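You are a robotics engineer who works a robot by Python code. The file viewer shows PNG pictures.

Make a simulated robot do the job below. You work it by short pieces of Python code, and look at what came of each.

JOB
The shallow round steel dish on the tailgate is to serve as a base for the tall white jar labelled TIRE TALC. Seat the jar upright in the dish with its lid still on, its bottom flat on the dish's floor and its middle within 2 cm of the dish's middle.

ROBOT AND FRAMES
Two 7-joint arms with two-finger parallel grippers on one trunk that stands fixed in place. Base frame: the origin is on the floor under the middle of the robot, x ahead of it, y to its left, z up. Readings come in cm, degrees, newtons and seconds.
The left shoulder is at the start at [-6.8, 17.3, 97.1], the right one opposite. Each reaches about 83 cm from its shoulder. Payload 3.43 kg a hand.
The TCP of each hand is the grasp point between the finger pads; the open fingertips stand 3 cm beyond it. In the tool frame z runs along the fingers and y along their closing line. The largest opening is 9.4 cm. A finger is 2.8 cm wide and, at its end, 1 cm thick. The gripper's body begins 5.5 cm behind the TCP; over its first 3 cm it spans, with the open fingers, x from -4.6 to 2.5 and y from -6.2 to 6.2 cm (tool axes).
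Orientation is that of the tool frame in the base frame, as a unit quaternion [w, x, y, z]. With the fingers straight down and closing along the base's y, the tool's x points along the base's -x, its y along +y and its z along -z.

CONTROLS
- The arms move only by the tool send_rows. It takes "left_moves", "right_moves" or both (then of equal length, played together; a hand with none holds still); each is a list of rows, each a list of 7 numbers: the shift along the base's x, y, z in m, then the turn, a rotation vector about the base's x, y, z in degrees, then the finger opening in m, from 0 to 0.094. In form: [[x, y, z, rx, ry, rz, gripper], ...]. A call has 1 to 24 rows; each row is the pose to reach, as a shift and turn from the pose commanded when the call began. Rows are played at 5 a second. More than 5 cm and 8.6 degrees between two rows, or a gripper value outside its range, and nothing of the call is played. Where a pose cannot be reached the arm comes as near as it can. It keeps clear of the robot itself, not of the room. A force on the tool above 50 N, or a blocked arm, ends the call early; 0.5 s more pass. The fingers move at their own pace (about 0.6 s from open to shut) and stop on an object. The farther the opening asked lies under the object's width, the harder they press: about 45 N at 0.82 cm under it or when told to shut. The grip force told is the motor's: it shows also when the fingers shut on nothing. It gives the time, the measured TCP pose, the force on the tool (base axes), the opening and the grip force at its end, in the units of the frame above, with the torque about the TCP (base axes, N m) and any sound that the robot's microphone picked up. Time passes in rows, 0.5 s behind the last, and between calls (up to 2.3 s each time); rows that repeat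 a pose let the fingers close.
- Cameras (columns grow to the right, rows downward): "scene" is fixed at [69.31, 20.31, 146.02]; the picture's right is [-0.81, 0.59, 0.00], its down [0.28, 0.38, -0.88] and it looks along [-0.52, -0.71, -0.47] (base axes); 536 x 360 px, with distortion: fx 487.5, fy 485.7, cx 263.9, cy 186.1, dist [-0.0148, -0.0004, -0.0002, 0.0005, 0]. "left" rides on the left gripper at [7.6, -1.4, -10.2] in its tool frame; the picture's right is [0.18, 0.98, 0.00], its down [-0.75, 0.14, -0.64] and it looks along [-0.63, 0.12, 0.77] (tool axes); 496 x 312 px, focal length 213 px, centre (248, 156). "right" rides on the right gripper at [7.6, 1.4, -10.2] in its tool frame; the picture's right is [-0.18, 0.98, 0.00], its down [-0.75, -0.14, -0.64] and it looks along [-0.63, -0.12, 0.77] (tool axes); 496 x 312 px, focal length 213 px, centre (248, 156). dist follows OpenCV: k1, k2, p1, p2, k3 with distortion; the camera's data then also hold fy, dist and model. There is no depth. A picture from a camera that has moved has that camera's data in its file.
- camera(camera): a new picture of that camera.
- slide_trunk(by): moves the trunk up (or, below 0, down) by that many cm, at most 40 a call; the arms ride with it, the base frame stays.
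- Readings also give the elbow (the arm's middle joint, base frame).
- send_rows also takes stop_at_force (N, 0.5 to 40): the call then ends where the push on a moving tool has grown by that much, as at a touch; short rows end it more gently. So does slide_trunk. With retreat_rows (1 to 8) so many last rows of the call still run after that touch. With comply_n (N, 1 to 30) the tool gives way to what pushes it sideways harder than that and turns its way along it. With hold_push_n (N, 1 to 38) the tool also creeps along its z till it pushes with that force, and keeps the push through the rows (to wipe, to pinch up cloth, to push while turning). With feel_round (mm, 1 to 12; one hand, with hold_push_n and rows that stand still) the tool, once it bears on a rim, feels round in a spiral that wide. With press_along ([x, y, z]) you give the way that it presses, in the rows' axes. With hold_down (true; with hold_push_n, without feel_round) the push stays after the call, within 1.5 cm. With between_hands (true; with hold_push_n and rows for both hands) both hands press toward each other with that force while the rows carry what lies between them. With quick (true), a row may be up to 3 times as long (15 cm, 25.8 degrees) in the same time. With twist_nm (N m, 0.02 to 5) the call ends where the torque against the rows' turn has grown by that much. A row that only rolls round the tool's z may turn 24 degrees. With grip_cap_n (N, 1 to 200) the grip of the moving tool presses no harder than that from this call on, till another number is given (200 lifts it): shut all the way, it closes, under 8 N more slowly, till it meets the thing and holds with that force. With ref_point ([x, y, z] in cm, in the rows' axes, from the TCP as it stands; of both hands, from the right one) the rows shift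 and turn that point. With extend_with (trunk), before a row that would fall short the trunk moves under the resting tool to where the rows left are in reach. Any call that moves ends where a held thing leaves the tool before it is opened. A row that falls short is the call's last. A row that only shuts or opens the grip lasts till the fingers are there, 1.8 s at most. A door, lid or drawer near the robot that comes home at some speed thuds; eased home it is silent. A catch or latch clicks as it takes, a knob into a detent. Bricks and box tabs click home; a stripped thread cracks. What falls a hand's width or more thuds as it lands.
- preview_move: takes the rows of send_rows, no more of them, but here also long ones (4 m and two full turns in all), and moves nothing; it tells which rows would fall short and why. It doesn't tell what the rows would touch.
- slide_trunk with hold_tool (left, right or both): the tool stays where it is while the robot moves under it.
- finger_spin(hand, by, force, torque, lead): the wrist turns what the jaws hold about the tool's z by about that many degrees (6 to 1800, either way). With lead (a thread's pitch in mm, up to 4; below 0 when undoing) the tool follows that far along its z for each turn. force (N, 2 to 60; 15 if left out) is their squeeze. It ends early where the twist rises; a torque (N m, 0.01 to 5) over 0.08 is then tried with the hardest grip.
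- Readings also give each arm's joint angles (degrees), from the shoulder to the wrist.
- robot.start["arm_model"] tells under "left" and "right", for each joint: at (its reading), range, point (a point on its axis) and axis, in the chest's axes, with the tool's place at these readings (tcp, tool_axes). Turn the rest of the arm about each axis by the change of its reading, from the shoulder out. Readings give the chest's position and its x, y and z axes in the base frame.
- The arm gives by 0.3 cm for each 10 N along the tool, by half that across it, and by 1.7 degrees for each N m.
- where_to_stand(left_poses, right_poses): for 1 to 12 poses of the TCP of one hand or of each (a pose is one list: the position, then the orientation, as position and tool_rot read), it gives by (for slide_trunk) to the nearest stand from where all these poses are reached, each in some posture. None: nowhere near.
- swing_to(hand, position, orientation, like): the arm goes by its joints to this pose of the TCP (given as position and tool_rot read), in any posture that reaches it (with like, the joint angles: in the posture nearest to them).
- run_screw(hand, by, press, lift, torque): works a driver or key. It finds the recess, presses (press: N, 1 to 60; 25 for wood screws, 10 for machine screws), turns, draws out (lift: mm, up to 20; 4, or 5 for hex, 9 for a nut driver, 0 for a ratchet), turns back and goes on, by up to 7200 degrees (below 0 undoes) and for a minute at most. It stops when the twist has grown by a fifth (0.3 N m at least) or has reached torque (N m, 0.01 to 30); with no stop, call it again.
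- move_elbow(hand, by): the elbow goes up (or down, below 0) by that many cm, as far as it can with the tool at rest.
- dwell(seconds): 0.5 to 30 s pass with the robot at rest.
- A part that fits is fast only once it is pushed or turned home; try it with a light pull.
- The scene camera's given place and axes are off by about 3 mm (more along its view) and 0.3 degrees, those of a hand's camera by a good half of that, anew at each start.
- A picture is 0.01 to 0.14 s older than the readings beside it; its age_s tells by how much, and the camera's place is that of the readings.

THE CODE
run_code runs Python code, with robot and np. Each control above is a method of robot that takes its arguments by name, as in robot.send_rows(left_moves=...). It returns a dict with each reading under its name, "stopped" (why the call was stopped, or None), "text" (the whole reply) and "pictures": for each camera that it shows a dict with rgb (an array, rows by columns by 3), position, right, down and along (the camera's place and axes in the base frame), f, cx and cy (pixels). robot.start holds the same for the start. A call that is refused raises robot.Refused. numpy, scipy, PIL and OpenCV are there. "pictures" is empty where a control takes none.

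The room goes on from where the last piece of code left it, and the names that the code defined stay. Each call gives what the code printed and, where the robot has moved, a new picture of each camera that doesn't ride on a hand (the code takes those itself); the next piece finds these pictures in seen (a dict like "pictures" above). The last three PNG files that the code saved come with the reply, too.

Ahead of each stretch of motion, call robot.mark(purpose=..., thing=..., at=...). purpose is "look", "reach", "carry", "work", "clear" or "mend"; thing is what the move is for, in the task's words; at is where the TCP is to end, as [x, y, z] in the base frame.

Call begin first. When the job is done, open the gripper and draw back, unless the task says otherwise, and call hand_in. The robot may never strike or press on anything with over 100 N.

Request:
begin()

```text
The code runs in /workdir/runs/start0.
t: 0.0
left_position: [29.31, -4.8, 116.77]
left_tool_rot: [0.0, -0.001, 1.0, -0.001]
left_wrist_force: [0.3, -0.4, 0.2]
left_moment: [0.03, -0.02, 0.02]
left_grip_width: 9.4
left_finger_force: 0.1
left_joint angles: [-56.1, 27.0, -8.4, 54.3, -17.3, 106.9, 42.8]
left_elbow: [8.39, 13.28, 125.37]
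right_position: [4.97, -52.58, 108.59]
right_tool_rot: [0.0, 0.0, 1.0, 0.001]
right_wrist_force: [0.3, -0.8, 0.7]
right_moment: [-0.01, 0.0, 0.01]
right_grip_width: 9.41
right_finger_force: 0.1
right_joint angles: [54.1, -16.0, -13.1, 89.6, -2.4, 83.9, -69.3]
right_elbow: [-5.49, -24.53, 128.5]
trunk travel left (down, up): [-25.0, 8.5]
chest position: [-9.69, 0.1, 97.67]
chest axes: [[0.9866, 0.0002, -0.1633], [-0.0002, 1.0, 0.0], [0.1633, 0.0, 0.9866]]
at 0 s; pictures: scene
```

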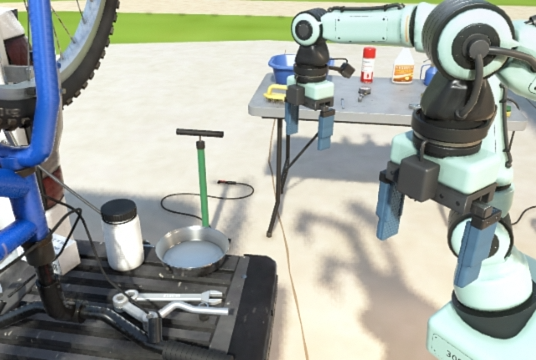

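```python
from PIL import Image
import json
s=robot.start
print({k:v for k,v in s.items() if k not in('pictures','text')})
sc=s['pictures']['scene']
print({k:v for k,v in sc.items() if k!='rgb'})
Image.fromarray(sc['rgb']).crop((0,150,300,360)).resize((1500,1050),Image.LANCZOS).save('a.png')
L=robot.camera(camera='left'); R=robot.camera(camera='right')
for n,r in (('left',L),('right',R)):
    p=r['pictures'][n]
    print({k:v for k,v in p.items() if k!='rgb'})
    Image.fromarray(p['rgb']).resize((992,624),Image.LANCZOS).save(n+'.png')
```

```text
{'stopped': None, 't': 0.0, 'left_position': [29.31, -4.8, 116.77], 'left_tool_rot': [0.0, -0.001, 1.0, -0.001], 'left_wrist_force': [0.3, -0.4, 0.2], 'left_moment': [0.03, -0.02, 0.02], 'left_grip_width': 9.4, 'left_finger_force': 0.1, 'left_joint angles': [-56.1, 27.0, -8.4, 54.3, -17.3, 106.9, 42.8], 'left_elbow': [8.39, 13.28, 125.37], 'right_position': [4.97, -52.58, 108.59], 'right_tool_rot': [0.0, 0.0, 1.0, 0.001], 'right_wrist_force': [0.3, -0.8, 0.7], 'right_moment': [-0.01, 0.0, 0.01], 'right_grip_width': 9.41, 'right_finger_force': 0.1, 'right_joint angles': [54.1, -16.0, -13.1, 89.6, -2.4, 83.9, -69.3], 'right_elbow': [-5.49, -24.53, 128.5], 'trunk travel left (down, up)': [-25.0, 8.5], 'chest position': [-9.69, 0.1, 97.67], 'chest axes': [[0.9866, 0.0002, -0.1633], [-0.0002, 1.0, 0.0], [0.1633, 0.0, 0.9866]], 'arm_model': {'left': {'at': [-56.1, 27.04, -8.43, 54.27, -17.27, 106.91, 42.81], 'range': [[-129.0, 129.0], [-84.0, 118.0], [-147.0, 147.0], [2.0, 147.0], [-164.0, 164.0], [-115.0, 115.0], [-172.0, 172.0]], 'point': [[3.0, 11.92, -14.85], [3.0, 17.34, 0.0], [5.45, 16.87, 9.34], [13.35, 13.05, 30.44], [18.96, 8.31, 37.46], [32.03, -4.82, 45.6], [33.18, -4.82, 38.7]], 'axis': [[0.0, 0.3429, 0.9394], [0.83, 0.524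, -0.1913], [-0.2536, 0.049, -0.9661], [0.7482, 0.6429, -0.1638], [-0.6458, 0.6491, -0.4021], [0.6693, 0.7347, 0.111], [-0.1637, 0.0001, 0.9865]], 'slides': [False, False, False, False, False, False, False], 'tcp': [35.39, -4.82, 25.38], 'tool_axes': [[-0.9865, -0.0015, -0.1637], [-0.0014, 1.0, -0.0003], [0.1637, -0.0001, -0.9865]]}, 'right': {'at': [54.13, -15.95, -13.11, 89.61, -2.38, 83.89, -69.33], 'range': [[-129.0, 129.0], [-84.0, 118.0], [-147.0, 147.0], [2.0, 147.0], [-164.0, 164.0], [-115.0, 115.0], [-172.0, 172.0]], 'point': [[3.0, -11.92, -14.85], [3.0, -17.34, 0.0], [1.44, -18.51, 9.47], [-0.9, -24.53, 31.39], [1.99, -33.79, 34.41], [9.35, -52.62, 33.44], [10.49, -52.62, 26.54]], 'axis': [[0.0, 0.3429, -0.9394], [0.8104, 0.5504, 0.2009], [-0.161, -0.1205, 0.9796], [0.9171, 0.3485, 0.1936], [0.3637, -0.9303, -0.0478], [0.9231, 0.353, 0.1528], [0.1633, 0.0001, -0.9866]], 'slides': [False, False, False, False, False, False, False], 'tcp': [12.69, -52.62, 13.22], 'tool_axes': [[-0.9866, -0.0001, -0.1633], [-0.0001, 1.0, 0.0001], [0.1633, 0.0001, -0.9866]]}}}
{'position': array([ 69.31,  20.31, 146.02]), 'right': array([-0.808 ,  0.5891,  0.    ]), 'down': array([ 0.2761,  0.3787, -0.8834]), 'along': array([-0.5204, -0.7138, -0.4687]), 'f': 487.5, 'cx': 263.9, 'cy': 186.1, 'fy': 485.7, 'dist': array([-0.0148, -0.0004, -0.0002,  0.0005,  0.    ]), 'model': 'radial', 'age_s': 0.093}
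{'position': array([ 21.67,  -6.31, 127.24]), 'right': array([-1.873e-01,  9.823e-01, -8.000e-04]), 'down': array([0.7532, 0.1441, 0.6418]), 'along': array([ 0.6306,  0.1196, -0.7669]), 'f': 213.1, 'cx': 248.0, 'cy': 156.0, 'age_s': 0.084}
{'position': array([ -2.67, -51.3 , 118.92]), 'right': array([1.833e-01, 9.831e-01, 1.000e-04]), 'down': array([ 0.7535, -0.1405,  0.6422]), 'along': array([ 0.6313, -0.1177, -0.7665]), 'f': 213.1, 'cx': 248.0, 'cy': 156.0, 'age_s': 0.104}
at 0 s; pictures: a.png, left.png, right.png
```

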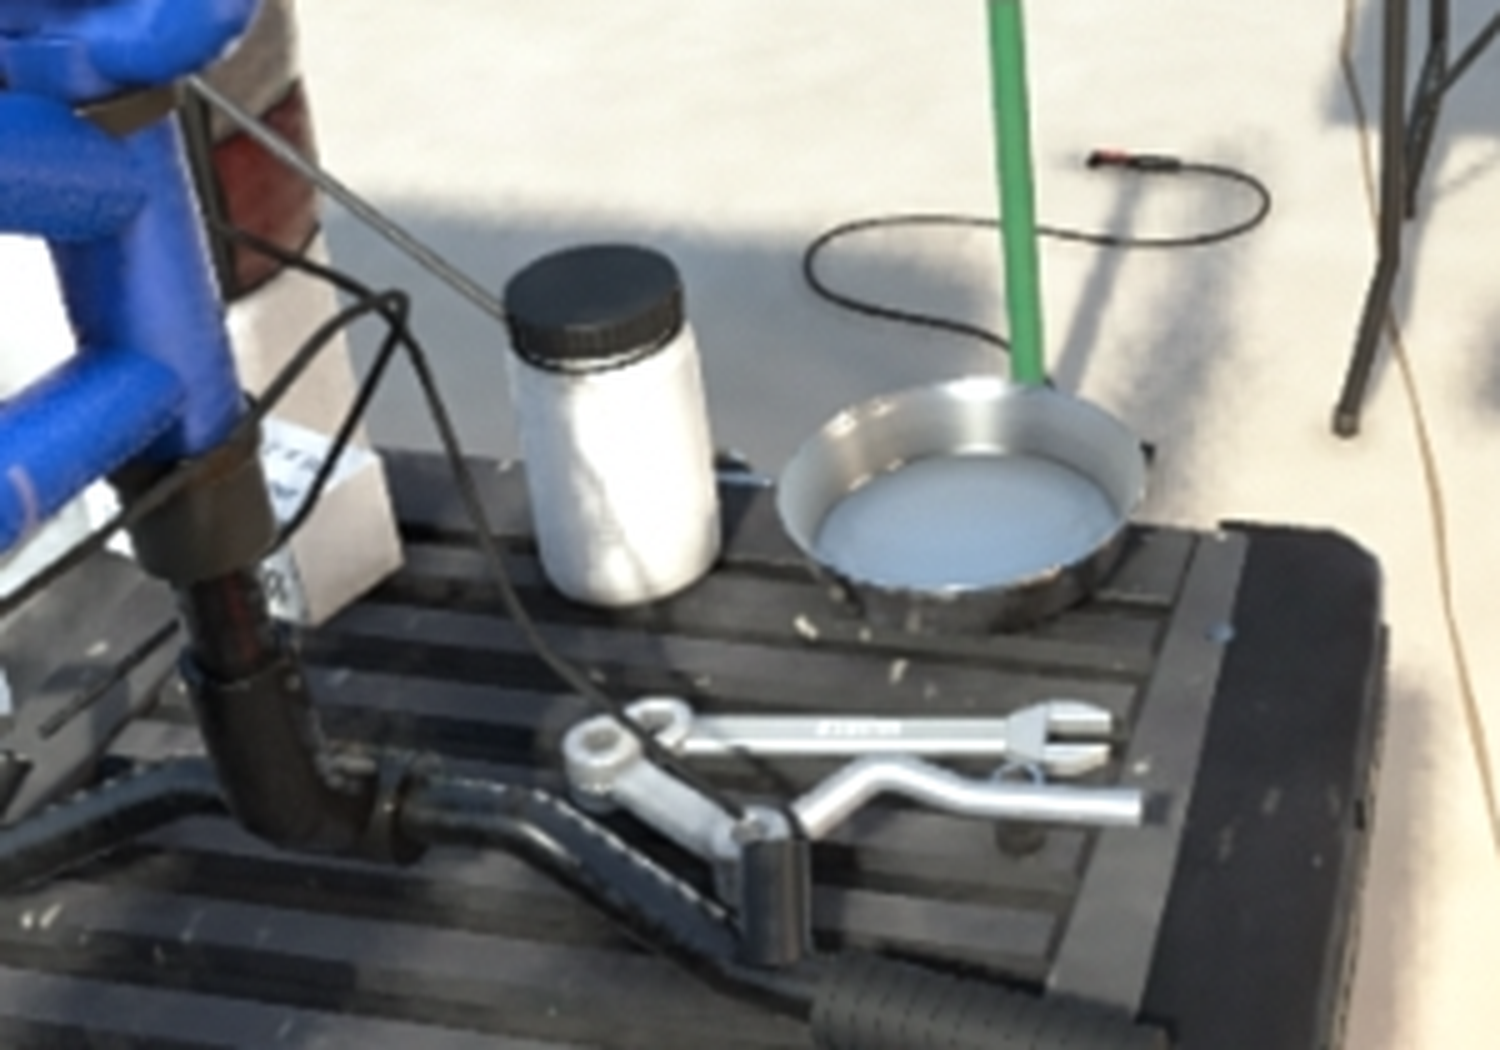

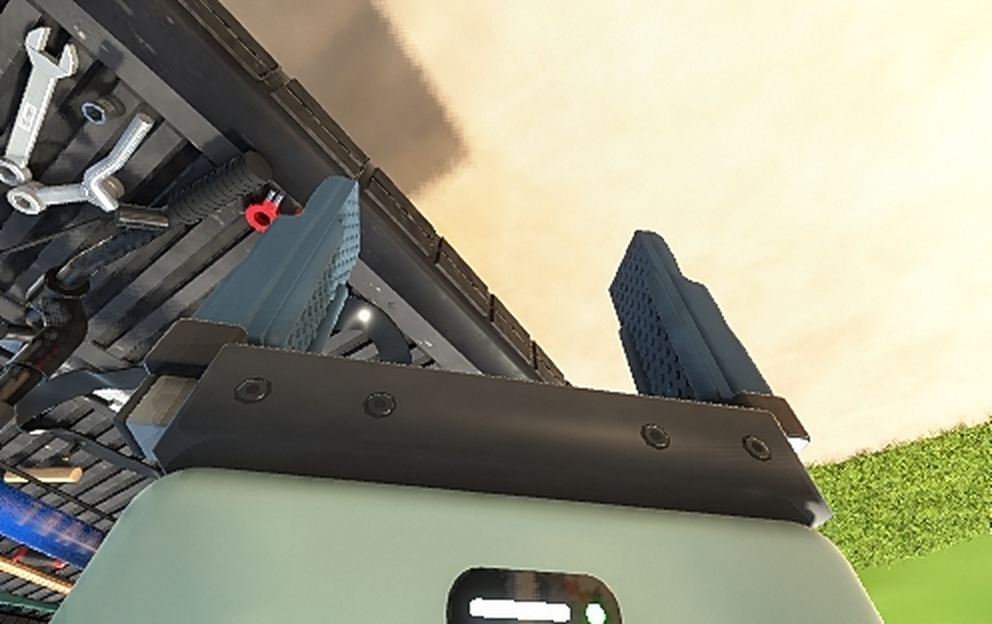

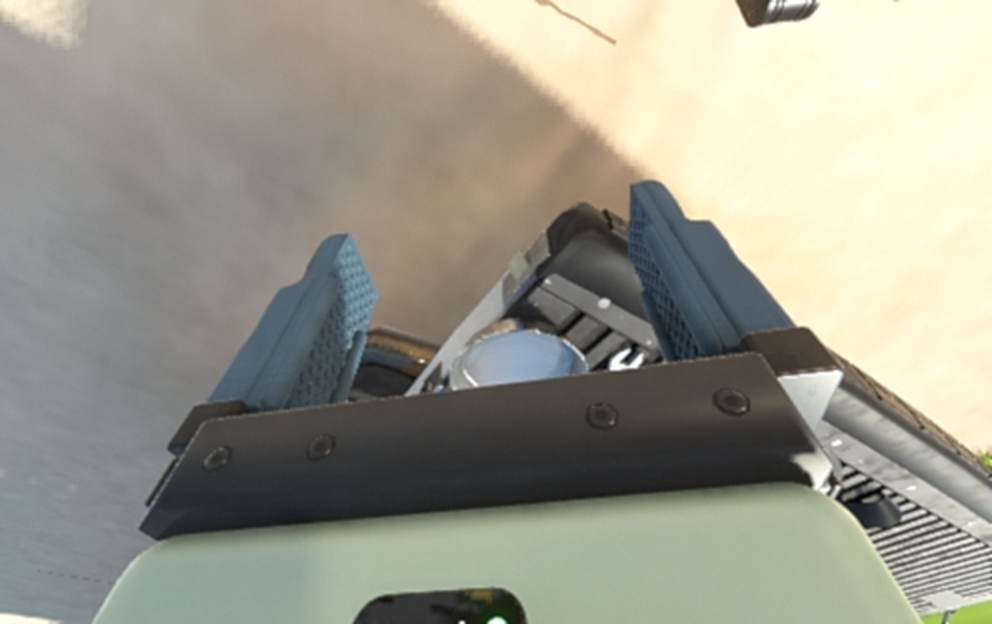

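```python
import cv2
def ray(p,u,v):
    if 'dist' in p:
        K=np.array([[p['f'],0,p['cx']],[0,p['fy'],p['cy']],[0,0,1]])
        x,y=cv2.undistortPoints(np.array([[[u,v]]],float),K,np.array(p['dist']))[0,0]
    else:
        x=(u-p['cx'])/p['f'];y=(v-p['cy'])/p['f']
    d=np.array(p['along'])+x*np.array(p['right'])+y*np.array(p['down'])
    return np.array(p['position'],float),d/np.linalg.norm(d)
def proj(p,X):
    X=np.atleast_2d(X)-np.array(p['position'])
    z=X@np.array(p['along']);x=X@np.array(p['right'])/z;y=X@np.array(p['down'])/z
    if 'dist' in p:
        k1,k2,p1,p2,k3=p['dist'];r2=x*x+y*y;k=1+k1*r2+k2*r2*r2+k3*r2**3
        x,y=x*k+2*p1*x*y+p2*(r2+2*x*x),y*k+p1*(r2+2*y*y)+2*p2*x*y
    return np.c_[p['cx']+p['f']*x,p['cy']+p.get('fy',p['f'])*y]
def tri(*rs):
    A=np.zeros((3,3));b=np.zeros(3)
    for o,d in rs:
        M=np.eye(3)-np.outer(d,d);A+=M;b+=M@o
    X=np.linalg.solve(A,b)
    return X,[float(np.linalg.norm(np.cross(X-o,d))) for o,d in rs]
def onz(r,z):
    o,d=r;return o+d*(z-o[2])/d[2]
pl=L['pictures']['left'];pr=R['pictures']['right']
S=lambda u,v:ray(sc,u/5-.5,150+v/5-.5)
H=lambda p,u,v:ray(p,u/2-.5,v/2-.5)
print('jaw1',tri(S(1110,712),H(pl,42,28)))
print('jaw2',tri(S(1110,755),H(pl,72,45)))
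print('crank ring',tri(S(600,740),H(pl,22,199)))
print('wrench ring',tri(S(655,715),H(pl,10,171)))
print('lever end',tri(S(1142,805),H(pl,146,120)))
print('bolt',tri(S(1220,632),H(pr,604,303)))
for z in (70,74,78,80,82):
    print(z,'jar bottom',onz(S(630,545),z),'dish',onz(S(968,525),z))
Image.fromarray(sc['rgb']).crop((85,185,245,290)).resize((1600,1050),Image.BICUBIC).save('a.png')
Image.fromarray(pr['rgb']).crop((190,90,350,210)).resize((1280,960),Image.BICUBIC).save('b.png')
Image.fromarray(sc['rgb']).resize((1608,1080),Image.BICUBIC).save('c.png')
```

```text
jaw1 (array([ 33.27569187, -42.72996374,  84.86745556]), [0.05099097449303908, 0.050990974493046966])
jaw2 (array([ 34.27458034, -41.17328192,  84.3858427 ]), [0.02947811389931438, 0.029478113899327973])
crank ring (array([ 49.90816657, -51.26262934,  85.85326795]), [0.14283204203105201, 0.14283204203103964])
wrench ring (array([ 47.44620364, -52.10879245,  85.00167653]), [0.34154530802368827, 0.34154530802368366])
lever end (array([ 37.57723674, -33.38289542,  89.40937547]), [0.05049696787445858, 0.05049696787446273])
bolt (array([ 26.66039002, -45.3239732 ,  84.05831475]), [0.10504257242877958, 0.10504257242877384])
70 jar bottom [ 37.75798287 -84.08249377  70.        ] dish [ 22.66043408 -75.2968128   70.        ]
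74 jar bottom [ 39.41817845 -78.58959749  74.        ] dish [ 25.11502845 -70.26619913  74.        ]
78 jar bottom [ 41.07837404 -73.09670121  78.        ] dish [ 27.56962281 -65.23558546  78.        ]
80 jar bottom [ 41.90847183 -70.35025308  80.        ] dish [ 28.79691999 -62.72027863  80.        ]
82 jar bottom [ 42.73856963 -67.60380494  82.        ] dish [ 30.02421718 -60.20497179  82.        ]
at 0 s; pictures: a.png, b.png, c.png
```

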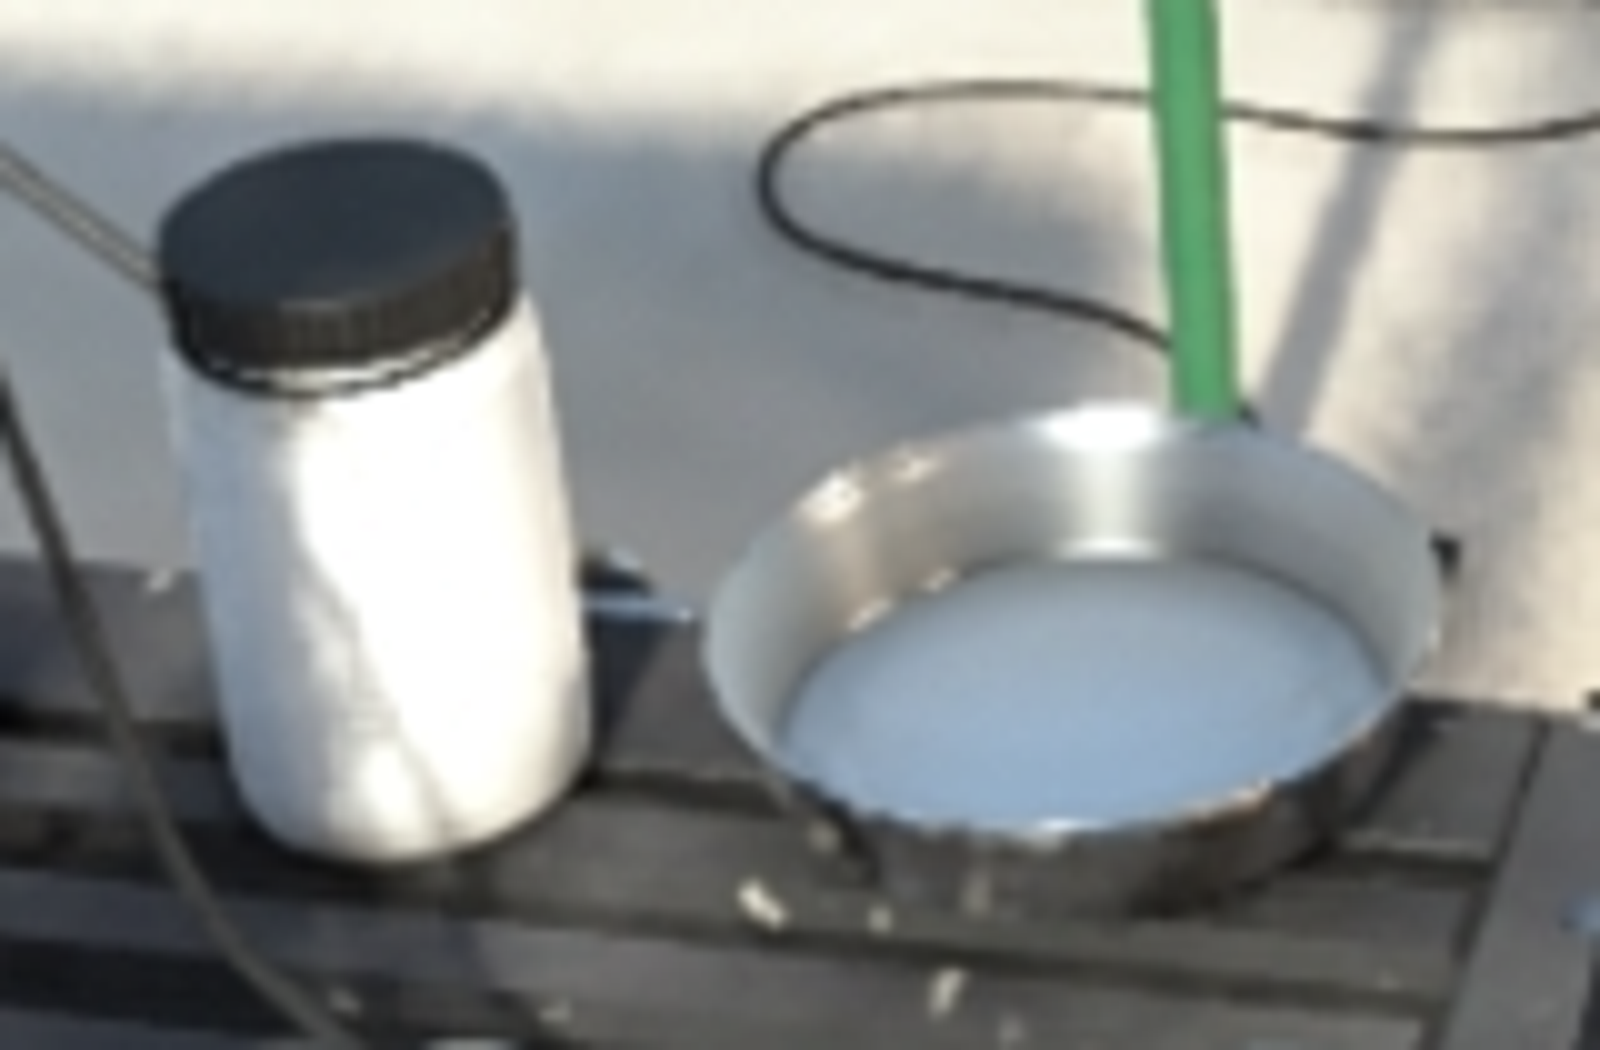

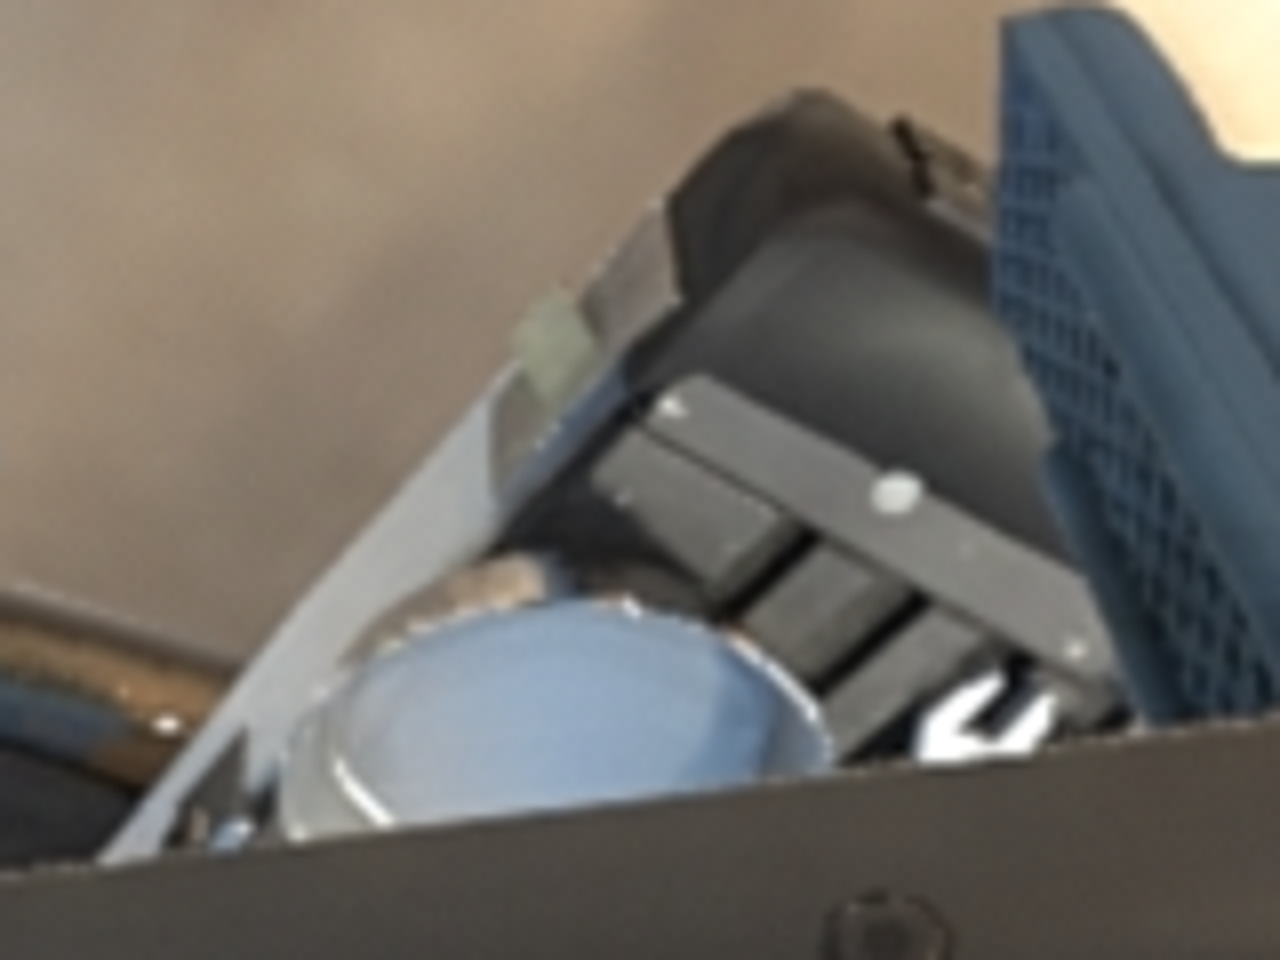

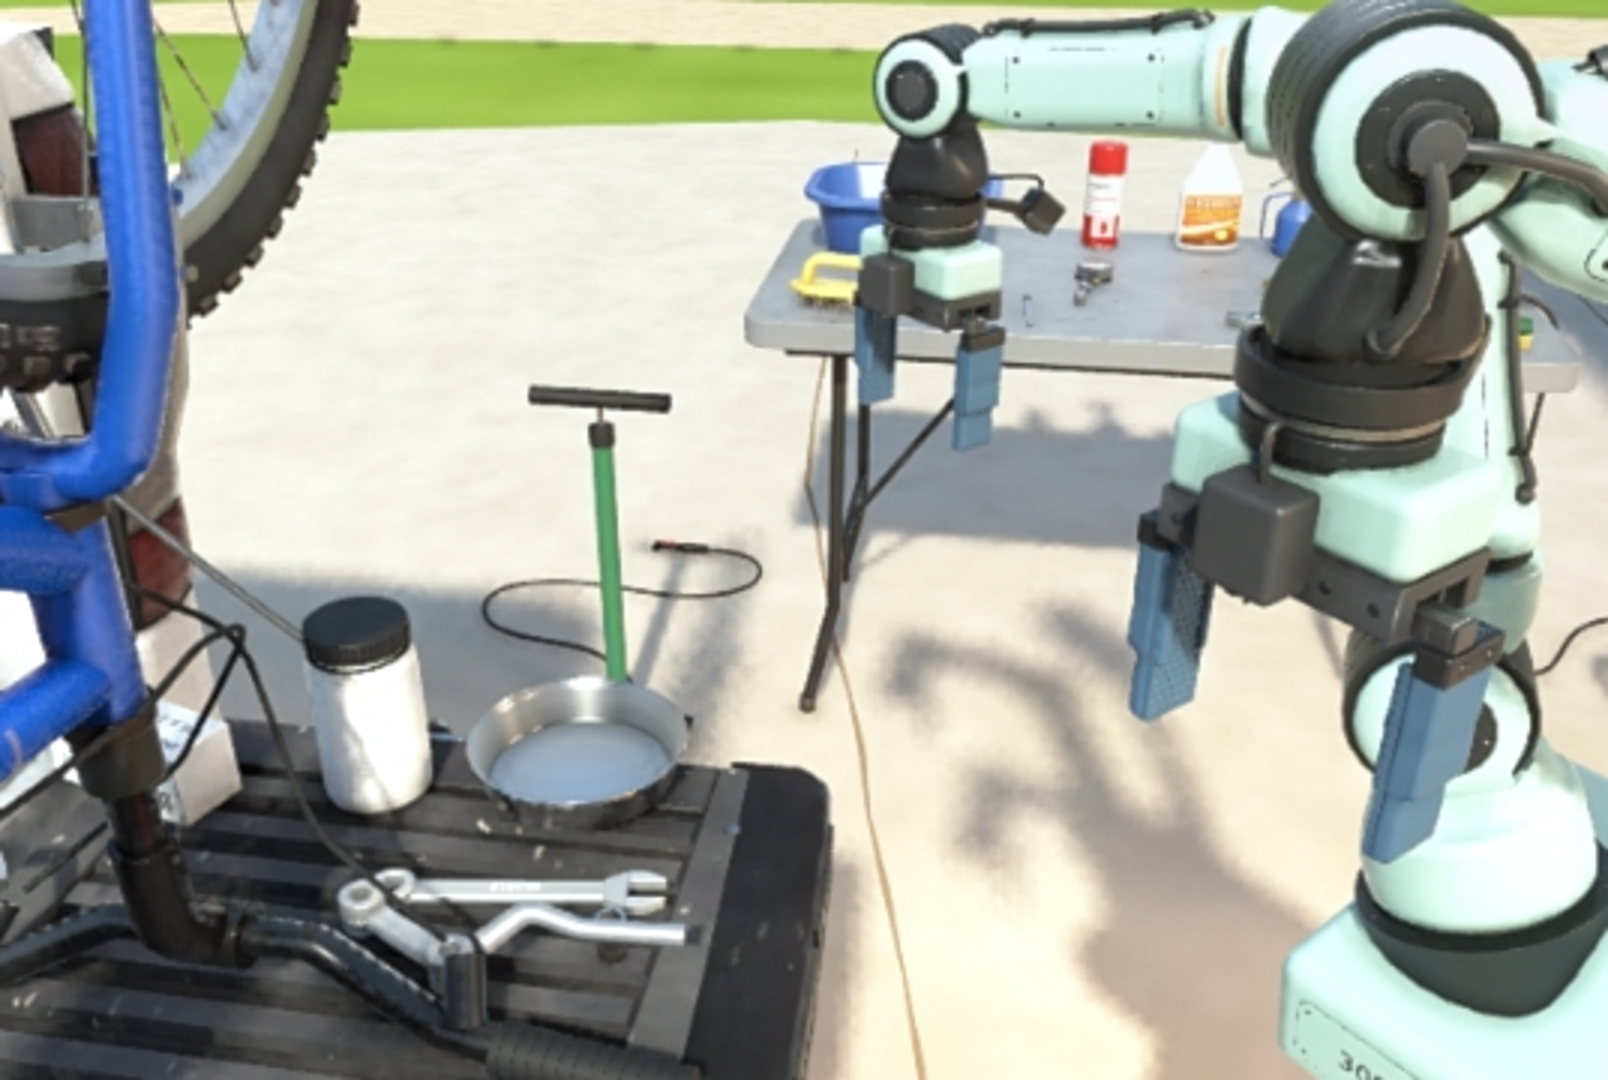

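```python
from scipy.optimize import least_squares
S10=lambda u,v:ray(sc,85+u/10-.5,185+v/10-.5)
def fitc(rays,z):
    P=np.array([onz(r,z)[:2] for r in rays])
    f=least_squares(lambda q:np.linalg.norm(P-q[:2],axis=1)-q[2],[*P.mean(0),4])
    return f.x.round(2),np.abs(f.fun).max().round(2)
lid=[S10(*p) for p in [(160,245),(200,185),(270,152),(370,137),(460,152),(505,190),(512,215),(470,258),(390,290),(300,305),(210,297),(170,275)]]
bot=[S10(*p) for p in [(235,760),(270,825),(370,862),(470,845),(560,795),(590,740)]]
rim=[S10(*p) for p in [(703,650),(740,565),(830,490),(950,432),(1100,402),(1260,425),(1380,490),(1440,590),(1410,690),(1300,775),(1150,822),(1030,832),(900,820),(790,775),(730,715)]]
flo=[S10(*p) for p in [(785,740),(850,640),(950,580),(1100,555),(1250,570),(1340,620),(1385,690)]]
R8=lambda u,v:ray(pr,190+u/8-.5,90+v/8-.5)
rim2=[R8(*p) for p in [(280,780),(310,715),(400,650),(500,612),(620,602),(740,645),(810,710),(832,755)]]
for z in (84,84.5,85): print('bot',z,fitc(bot,z))
for z in (96,97,98,99,100): print('lid',z,fitc(lid,z))
for z in (86,87,88,89): print('rim',z,fitc(rim,z),fitc(rim2,z))
for z in (84,84.5,85): print('floor',z,fitc(flo,z))
```

```text
bot 84 (array([ 43.63, -64.37,   3.67]), np.float64(0.18))
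bot 84.5 (array([ 43.83, -63.69,   3.64]), np.float64(0.18))
bot 85 (array([ 44.04, -63.  ,   3.61]), np.float64(0.18))
lid 96 (array([ 42.95, -66.2 ,   3.44]), np.float64(0.14))
lid 97 (array([ 43.48, -64.47,   3.37]), np.float64(0.14))
lid 98 (array([ 44.01, -62.74,   3.3 ]), np.float64(0.14))
lid 99 (array([ 44.53, -61.01,   3.23]), np.float64(0.13))
lid 100 (array([ 45.06, -59.28,   3.16]), np.float64(0.13))
rim 86 (array([ 30.97, -58.23,   7.83]), np.float64(0.36)) (array([ 35.27, -55.69,   8.03]), np.float64(0.22))
rim 87 (array([ 31.61, -56.92,   7.7 ]), np.float64(0.36)) (array([ 34.12, -55.56,   7.78]), np.float64(0.22))
rim 88 (array([ 32.24, -55.61,   7.57]), np.float64(0.35)) (array([ 32.97, -55.43,   7.54]), np.float64(0.21))
rim 89 (array([ 32.88, -54.3 ,   7.44]), np.float64(0.34)) (array([ 31.81, -55.29,   7.29]), np.float64(0.2))
floor 84 (array([ 31.6 , -57.02,   6.36]), np.float64(0.1))
floor 84.5 (array([ 31.91, -56.39,   6.3 ]), np.float64(0.1))
floor 85 (array([ 32.21, -55.77,   6.25]), np.float64(0.1))
at 0 s; pictures: none, as the robot has not moved
```

```python
from scipy.spatial.transform import Rotation as Rot
print('bar end',tri(S(1170,1045),H(pl,255,168)))
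print('clamp',tri(S(390,810),H(pl,66,285)))
S3=lambda u,v:ray(sc,u/3-.5,v/3-.5)
print('bar far',onz(S3(0,950),86), 'stem',onz(S3(180,930),88))
print('box',onz(S3(242,790),84),onz(S3(180,830),84))
print('edge',onz(S3(740,765),84),onz(S3(230,720),84),onz(S3(690,1040),84))
def toolR(az,pitch):
    a,p=np.radians([az,pitch]);h=np.array([np.cos(a),np.sin(a),0]);up=np.array([0,0,1.])
    z=np.cos(p)*h-np.sin(p)*up;y=np.cross(up,h);x=np.cross(y,z)
    return Rot.from_matrix(np.c_[x,y,z])
def quat(r):
    q=r.as_quat();return [float(q[3]),*map(float,q[:3])]
def fromq(q): return Rot.from_quat([*q[1:],q[0]])
p0=np.array(s['right_position']);r0=fromq(s['right_tool_rot'])
J=np.array([43.7,-64.1]);D=np.array([32.3,-55.6])
for az in (-30,-42):
  for pitch in (90,70,55,45,35):
    r=toolR(az,pitch)
    rows=[]
    for P in ([*J,92.7],[*J,99],[*D,99],[*D,93]):
        rows.append([*((np.array(P)-p0)/100),*np.degrees((r*r0.inv()).as_rotvec()),0.094])
    o=robot.preview_move(right_moves=[list(map(float,x)) for x in rows])
    print(az,pitch,o['text'])
```

```text
bar end (array([ 41.29356568, -26.17470596,  86.99481306]), [0.04168346340799096, 0.04168346340800394])
clamp (array([ 58.02783799, -48.05512431,  89.20277004]), [0.1215404980666283, 0.12154049806662043])
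bar far [ 68.89622616 -58.94570302  86.        ] stem [ 60.14350976 -52.01581588  88.        ]
box [ 51.87179461 -68.9963373   84.        ] [ 56.68414609 -66.99354108  84.        ]
edge [ 22.04039931 -50.98724419  84.        ] [ 49.82688243 -78.24030608  84.        ] [ 38.96417699 -31.10917094  84.        ]
-30 90 right hand would fall short: row 1, 2, 3 (row 1: the arm is stretched; short by 11.9 cm and 8.0 degrees; another posture of the arm reaches the last pose; with extend_with the robot looks for a place from which the rows are in reach)
-30 70 right hand would fall short: row 1, 2 (row 1: the arm is stretched; short by 2.3 cm and 2.0 degrees; another posture of the arm reaches the last pose; with extend_with the robot looks for a place from which the rows are in reach)
-30 55 every row is in reach
-30 45 every row is in reach
-30 35 every row is in reach
-42 90 right hand would fall short: row 1, 2, 3 (row 1: the arm is stretched; short by 12.0 cm and 11.0 degrees; another posture of the arm reaches the last pose; with extend_with the robot looks for a place from which the rows are in reach)
-42 70 right hand would fall short: row 1, 2 (row 1: the arm is stretched; short by 1.9 cm and 2.0 degrees; another posture of the arm reaches the last pose; with extend_with the robot looks for a place from which the rows are in reach)
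-42 55 every row is in reach
-42 45 every row is in reach
-42 35 every row is in reach
at 0 s; pictures: scene
```

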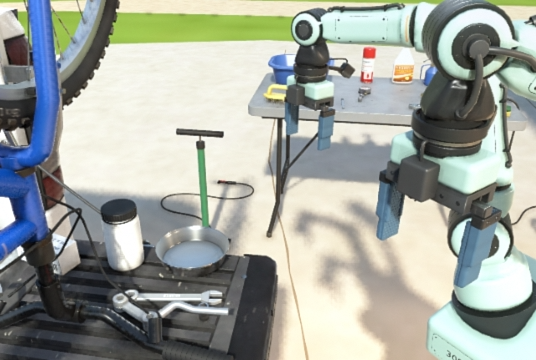

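```python
def onplane(r,P,n):
    o,d=r;n=np.array(n,float);return o+d*((np.array(P)-o)@n)/(d@n)
n=[0.607,-0.794,0]
for p in [(30,388),(200,315),(290,210),(355,20),(120,790),(100,520),(240,630)]:
    print('wheel plane',p,onplane(S3(*p),[59,-50,0],n).round(1))
e=np.array([0.715,-0.70,0]);ne=np.array([0.70,0.715,0])
for off in (0,-1.5):
  for p in [(110,500),(200,565),(300,635),(440,735),(465,738)]:
    X=onplane(S3(*p),np.array([22.04,-50.99,0])+off*ne,ne)
    print('stay',off,p,X.round(1),'along',((X[:2]-J)@e[:2]).round(1),'side',((X[:2]-J)@ne[:2]).round(1))
```

```text
wheel plane (30, 388) [ 61.  -48.5 122.6]
wheel plane (200, 315) [ 51.5 -55.7 122.1]
wheel plane (290, 210) [ 44.4 -61.1 125.3]
wheel plane (355, 20) [ 37.3 -66.6 134.2]
wheel plane (120, 790) [ 61.7 -47.9 101.2]
wheel plane (100, 520) [ 59.3 -49.8 115. ]
wheel plane (240, 630) [ 53.  -54.6 104.3]
stay 0 (110, 500) [ 53.8 -82.  102. ] along 19.8 side -5.8
stay 0 (200, 565) [ 49.6 -78.   97.3] along 14.0 side -5.8
stay 0 (300, 635) [ 44.9 -73.4  92.1] along 7.3 side -5.8
stay 0 (440, 735) [ 38.  -66.6  84.3] along -2.3 side -5.8
stay 0 (465, 738) [ 36.7 -65.3  84.3] along -4.2 side -5.8
stay -1.5 (110, 500) [ 53.5 -83.9 101.2] along 20.8 side -7.3
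stay -1.5 (200, 565) [ 49.3 -79.8  96.4] along 14.9 side -7.3
stay -1.5 (300, 635) [ 44.4 -75.   91.1] along 8.2 side -7.3
stay -1.5 (440, 735) [ 37.5 -68.2  83.2] along -1.6 side -7.3
stay -1.5 (465, 738) [ 36.1 -66.8  83.2] along -3.5 side -7.3
at 0 s; pictures: none, as the robot has not moved
```

```python
from scipy.spatial.transform import Slerp
from scipy.interpolate import PchipInterpolator, CubicSpline
cmd={'p':p0.copy(),'r':r0}
def mkrows(Ps,Rs,g):
    return [[*map(float,(np.array(P)-cmd['p'])/100),*map(float,np.degrees((r*cmd['r'].inv()).as_rotvec())),float(g)] for P,r in zip(Ps,Rs)]
def ease(n):
    t=np.arange(1,n+1)/n; return 0.35*t+0.65*(3*t*t-2*t**3)
def show(o):
    print({k:o[k] for k in o if k.startswith('right_') or k in('t','stopped')}); 
    print(o['text'][-300:])
def go(Ps,Rs,g,**kw):
    o=robot.send_rows(right_moves=mkrows(Ps,Rs,g),**kw)
    if o['stopped'] is None: cmd['p']=np.array(Ps[-1],float);cmd['r']=Rs[-1]
    else: cmd['p']=np.array(o['right_position']);cmd['r']=fromq(o['right_tool_rot'])
    return o
P1=np.array([24.0,-52.5,104.5]);R1=toolR(-32,60)
u=ease(9)
Ps=[p0+(P1-p0)*k for k in u];sl=Slerp([0,1],Rot.concatenate([r0,R1]));Rs=[sl(min(k,1)) for k in u]
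print(robot.preview_move(right_moves=mkrows(Ps,Rs,0.094))['text'])
robot.mark(purpose='reach',thing='tall white jar labelled TIRE TALC',at=[43.2,-63.7,93.2])
o=go(Ps,Rs,0.094);show(o)
h1=robot.camera(camera='right')['pictures']['right']
print({k:v for k,v in h1.items() if k!='rgb'})
Image.fromarray(h1['rgb']).resize((1488,936),Image.BICUBIC).save('a.png')
```

```text
every row is in reach
{'stopped': None, 't': 2.3, 'right_position': [23.84, -52.56, 104.53], 'right_tool_rot': [0.25, 0.267, 0.928, -0.07], 'right_wrist_force': [0.1, 0.9, 0.2], 'right_moment': [0.02, 0.0, 0.01], 'right_grip_width': 9.41, 'right_finger_force': 0.0, 'right_joint angles': [51.6, -13.9, 4.2, 101.6, 6.2, 42.7, -22.6], 'right_elbow': [-4.06, -25.14, 128.59]}
51.6, -13.9, 4.2, 101.6, 6.2, 42.7, -22.6]
right_elbow: [-4.06, -25.14, 128.59]
right joints allow a turn about the tool's z of: [230.0, -200.0]
trunk travel left (down, up): [-25.0, 8.5]
chest position: [-9.69, 0.1, 97.67]
chest axes: [[0.9866, 0.0, -0.1633], [0.0, 1.0, 0.0], [0.1633, 0.0, 0.9866]]
{'position': array([ 14.73, -45.15, 109.56]), 'right': array([0.6592, 0.7462, 0.0931]), 'down': array([ 0.2034, -0.2961,  0.9332]), 'along': array([ 0.7239, -0.5962, -0.347 ]), 'f': 213.1, 'cx': 248.0, 'cy': 156.0, 'age_s': 0.101}
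at 2 s; pictures: scene, a.png
```

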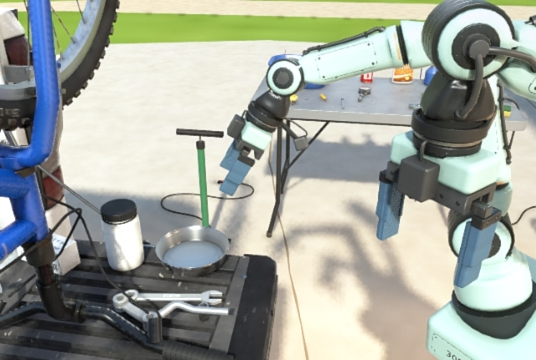

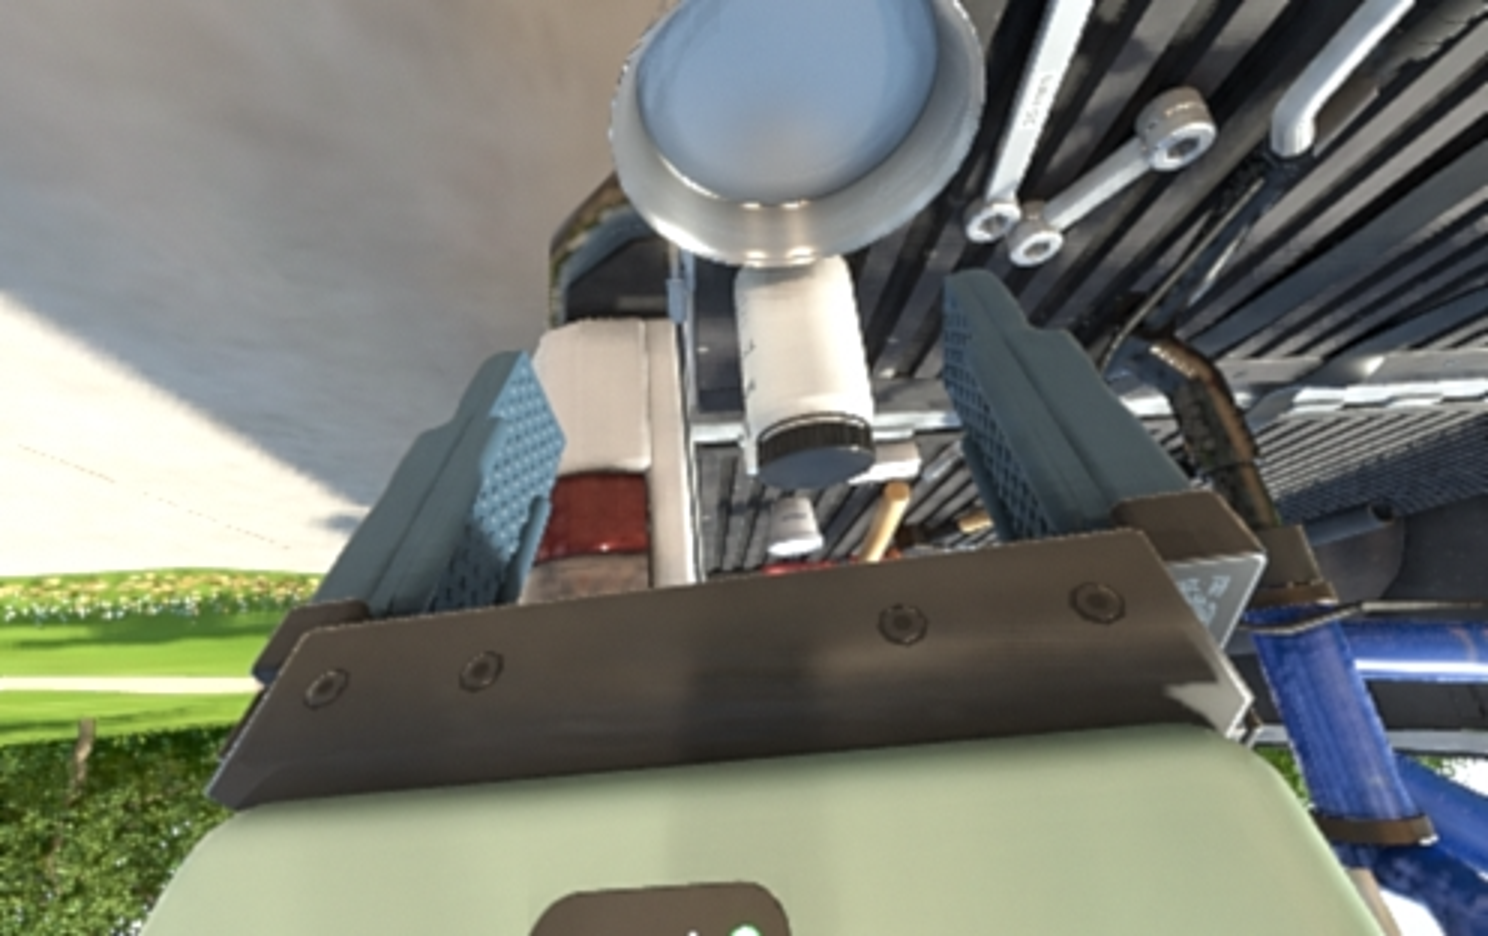

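```python
Image.fromarray(h1['rgb']).crop((215,70,325,200)).resize((1100,1300),Image.BICUBIC).save('a.png')
Image.fromarray(h1['rgb']).crop((190,0,340,100)).resize((1500,1000),Image.BICUBIC).save('b.png')
def circ(c,r,z,n=60):
    a=np.linspace(0,2*np.pi,n);return np.c_[c[0]+r*np.cos(a),c[1]+r*np.sin(a),np.full(n,z)]
def overlay(p,curves,box,k,fn):
    im=np.array(Image.fromarray(p['rgb']).crop(box).resize(((box[2]-box[0])*k,(box[3]-box[1])*k),Image.BICUBIC))
    for C in curves:
        uv=(proj(p,C)+.5-np.array(box[:2]))*k
        for q in uv: cv2.circle(im,(int(q[0]),int(q[1])),2,(255,0,0),-1)
    Image.fromarray(im).save(fn)
overlay(h1,[circ(J,3.37,97.2),circ(J,3.75,84.3),circ(D,7.55,88.1)],(180,0,350,180),6,'c.png')
```

```text
at 2 s; pictures: a.png, b.png, c.png
```

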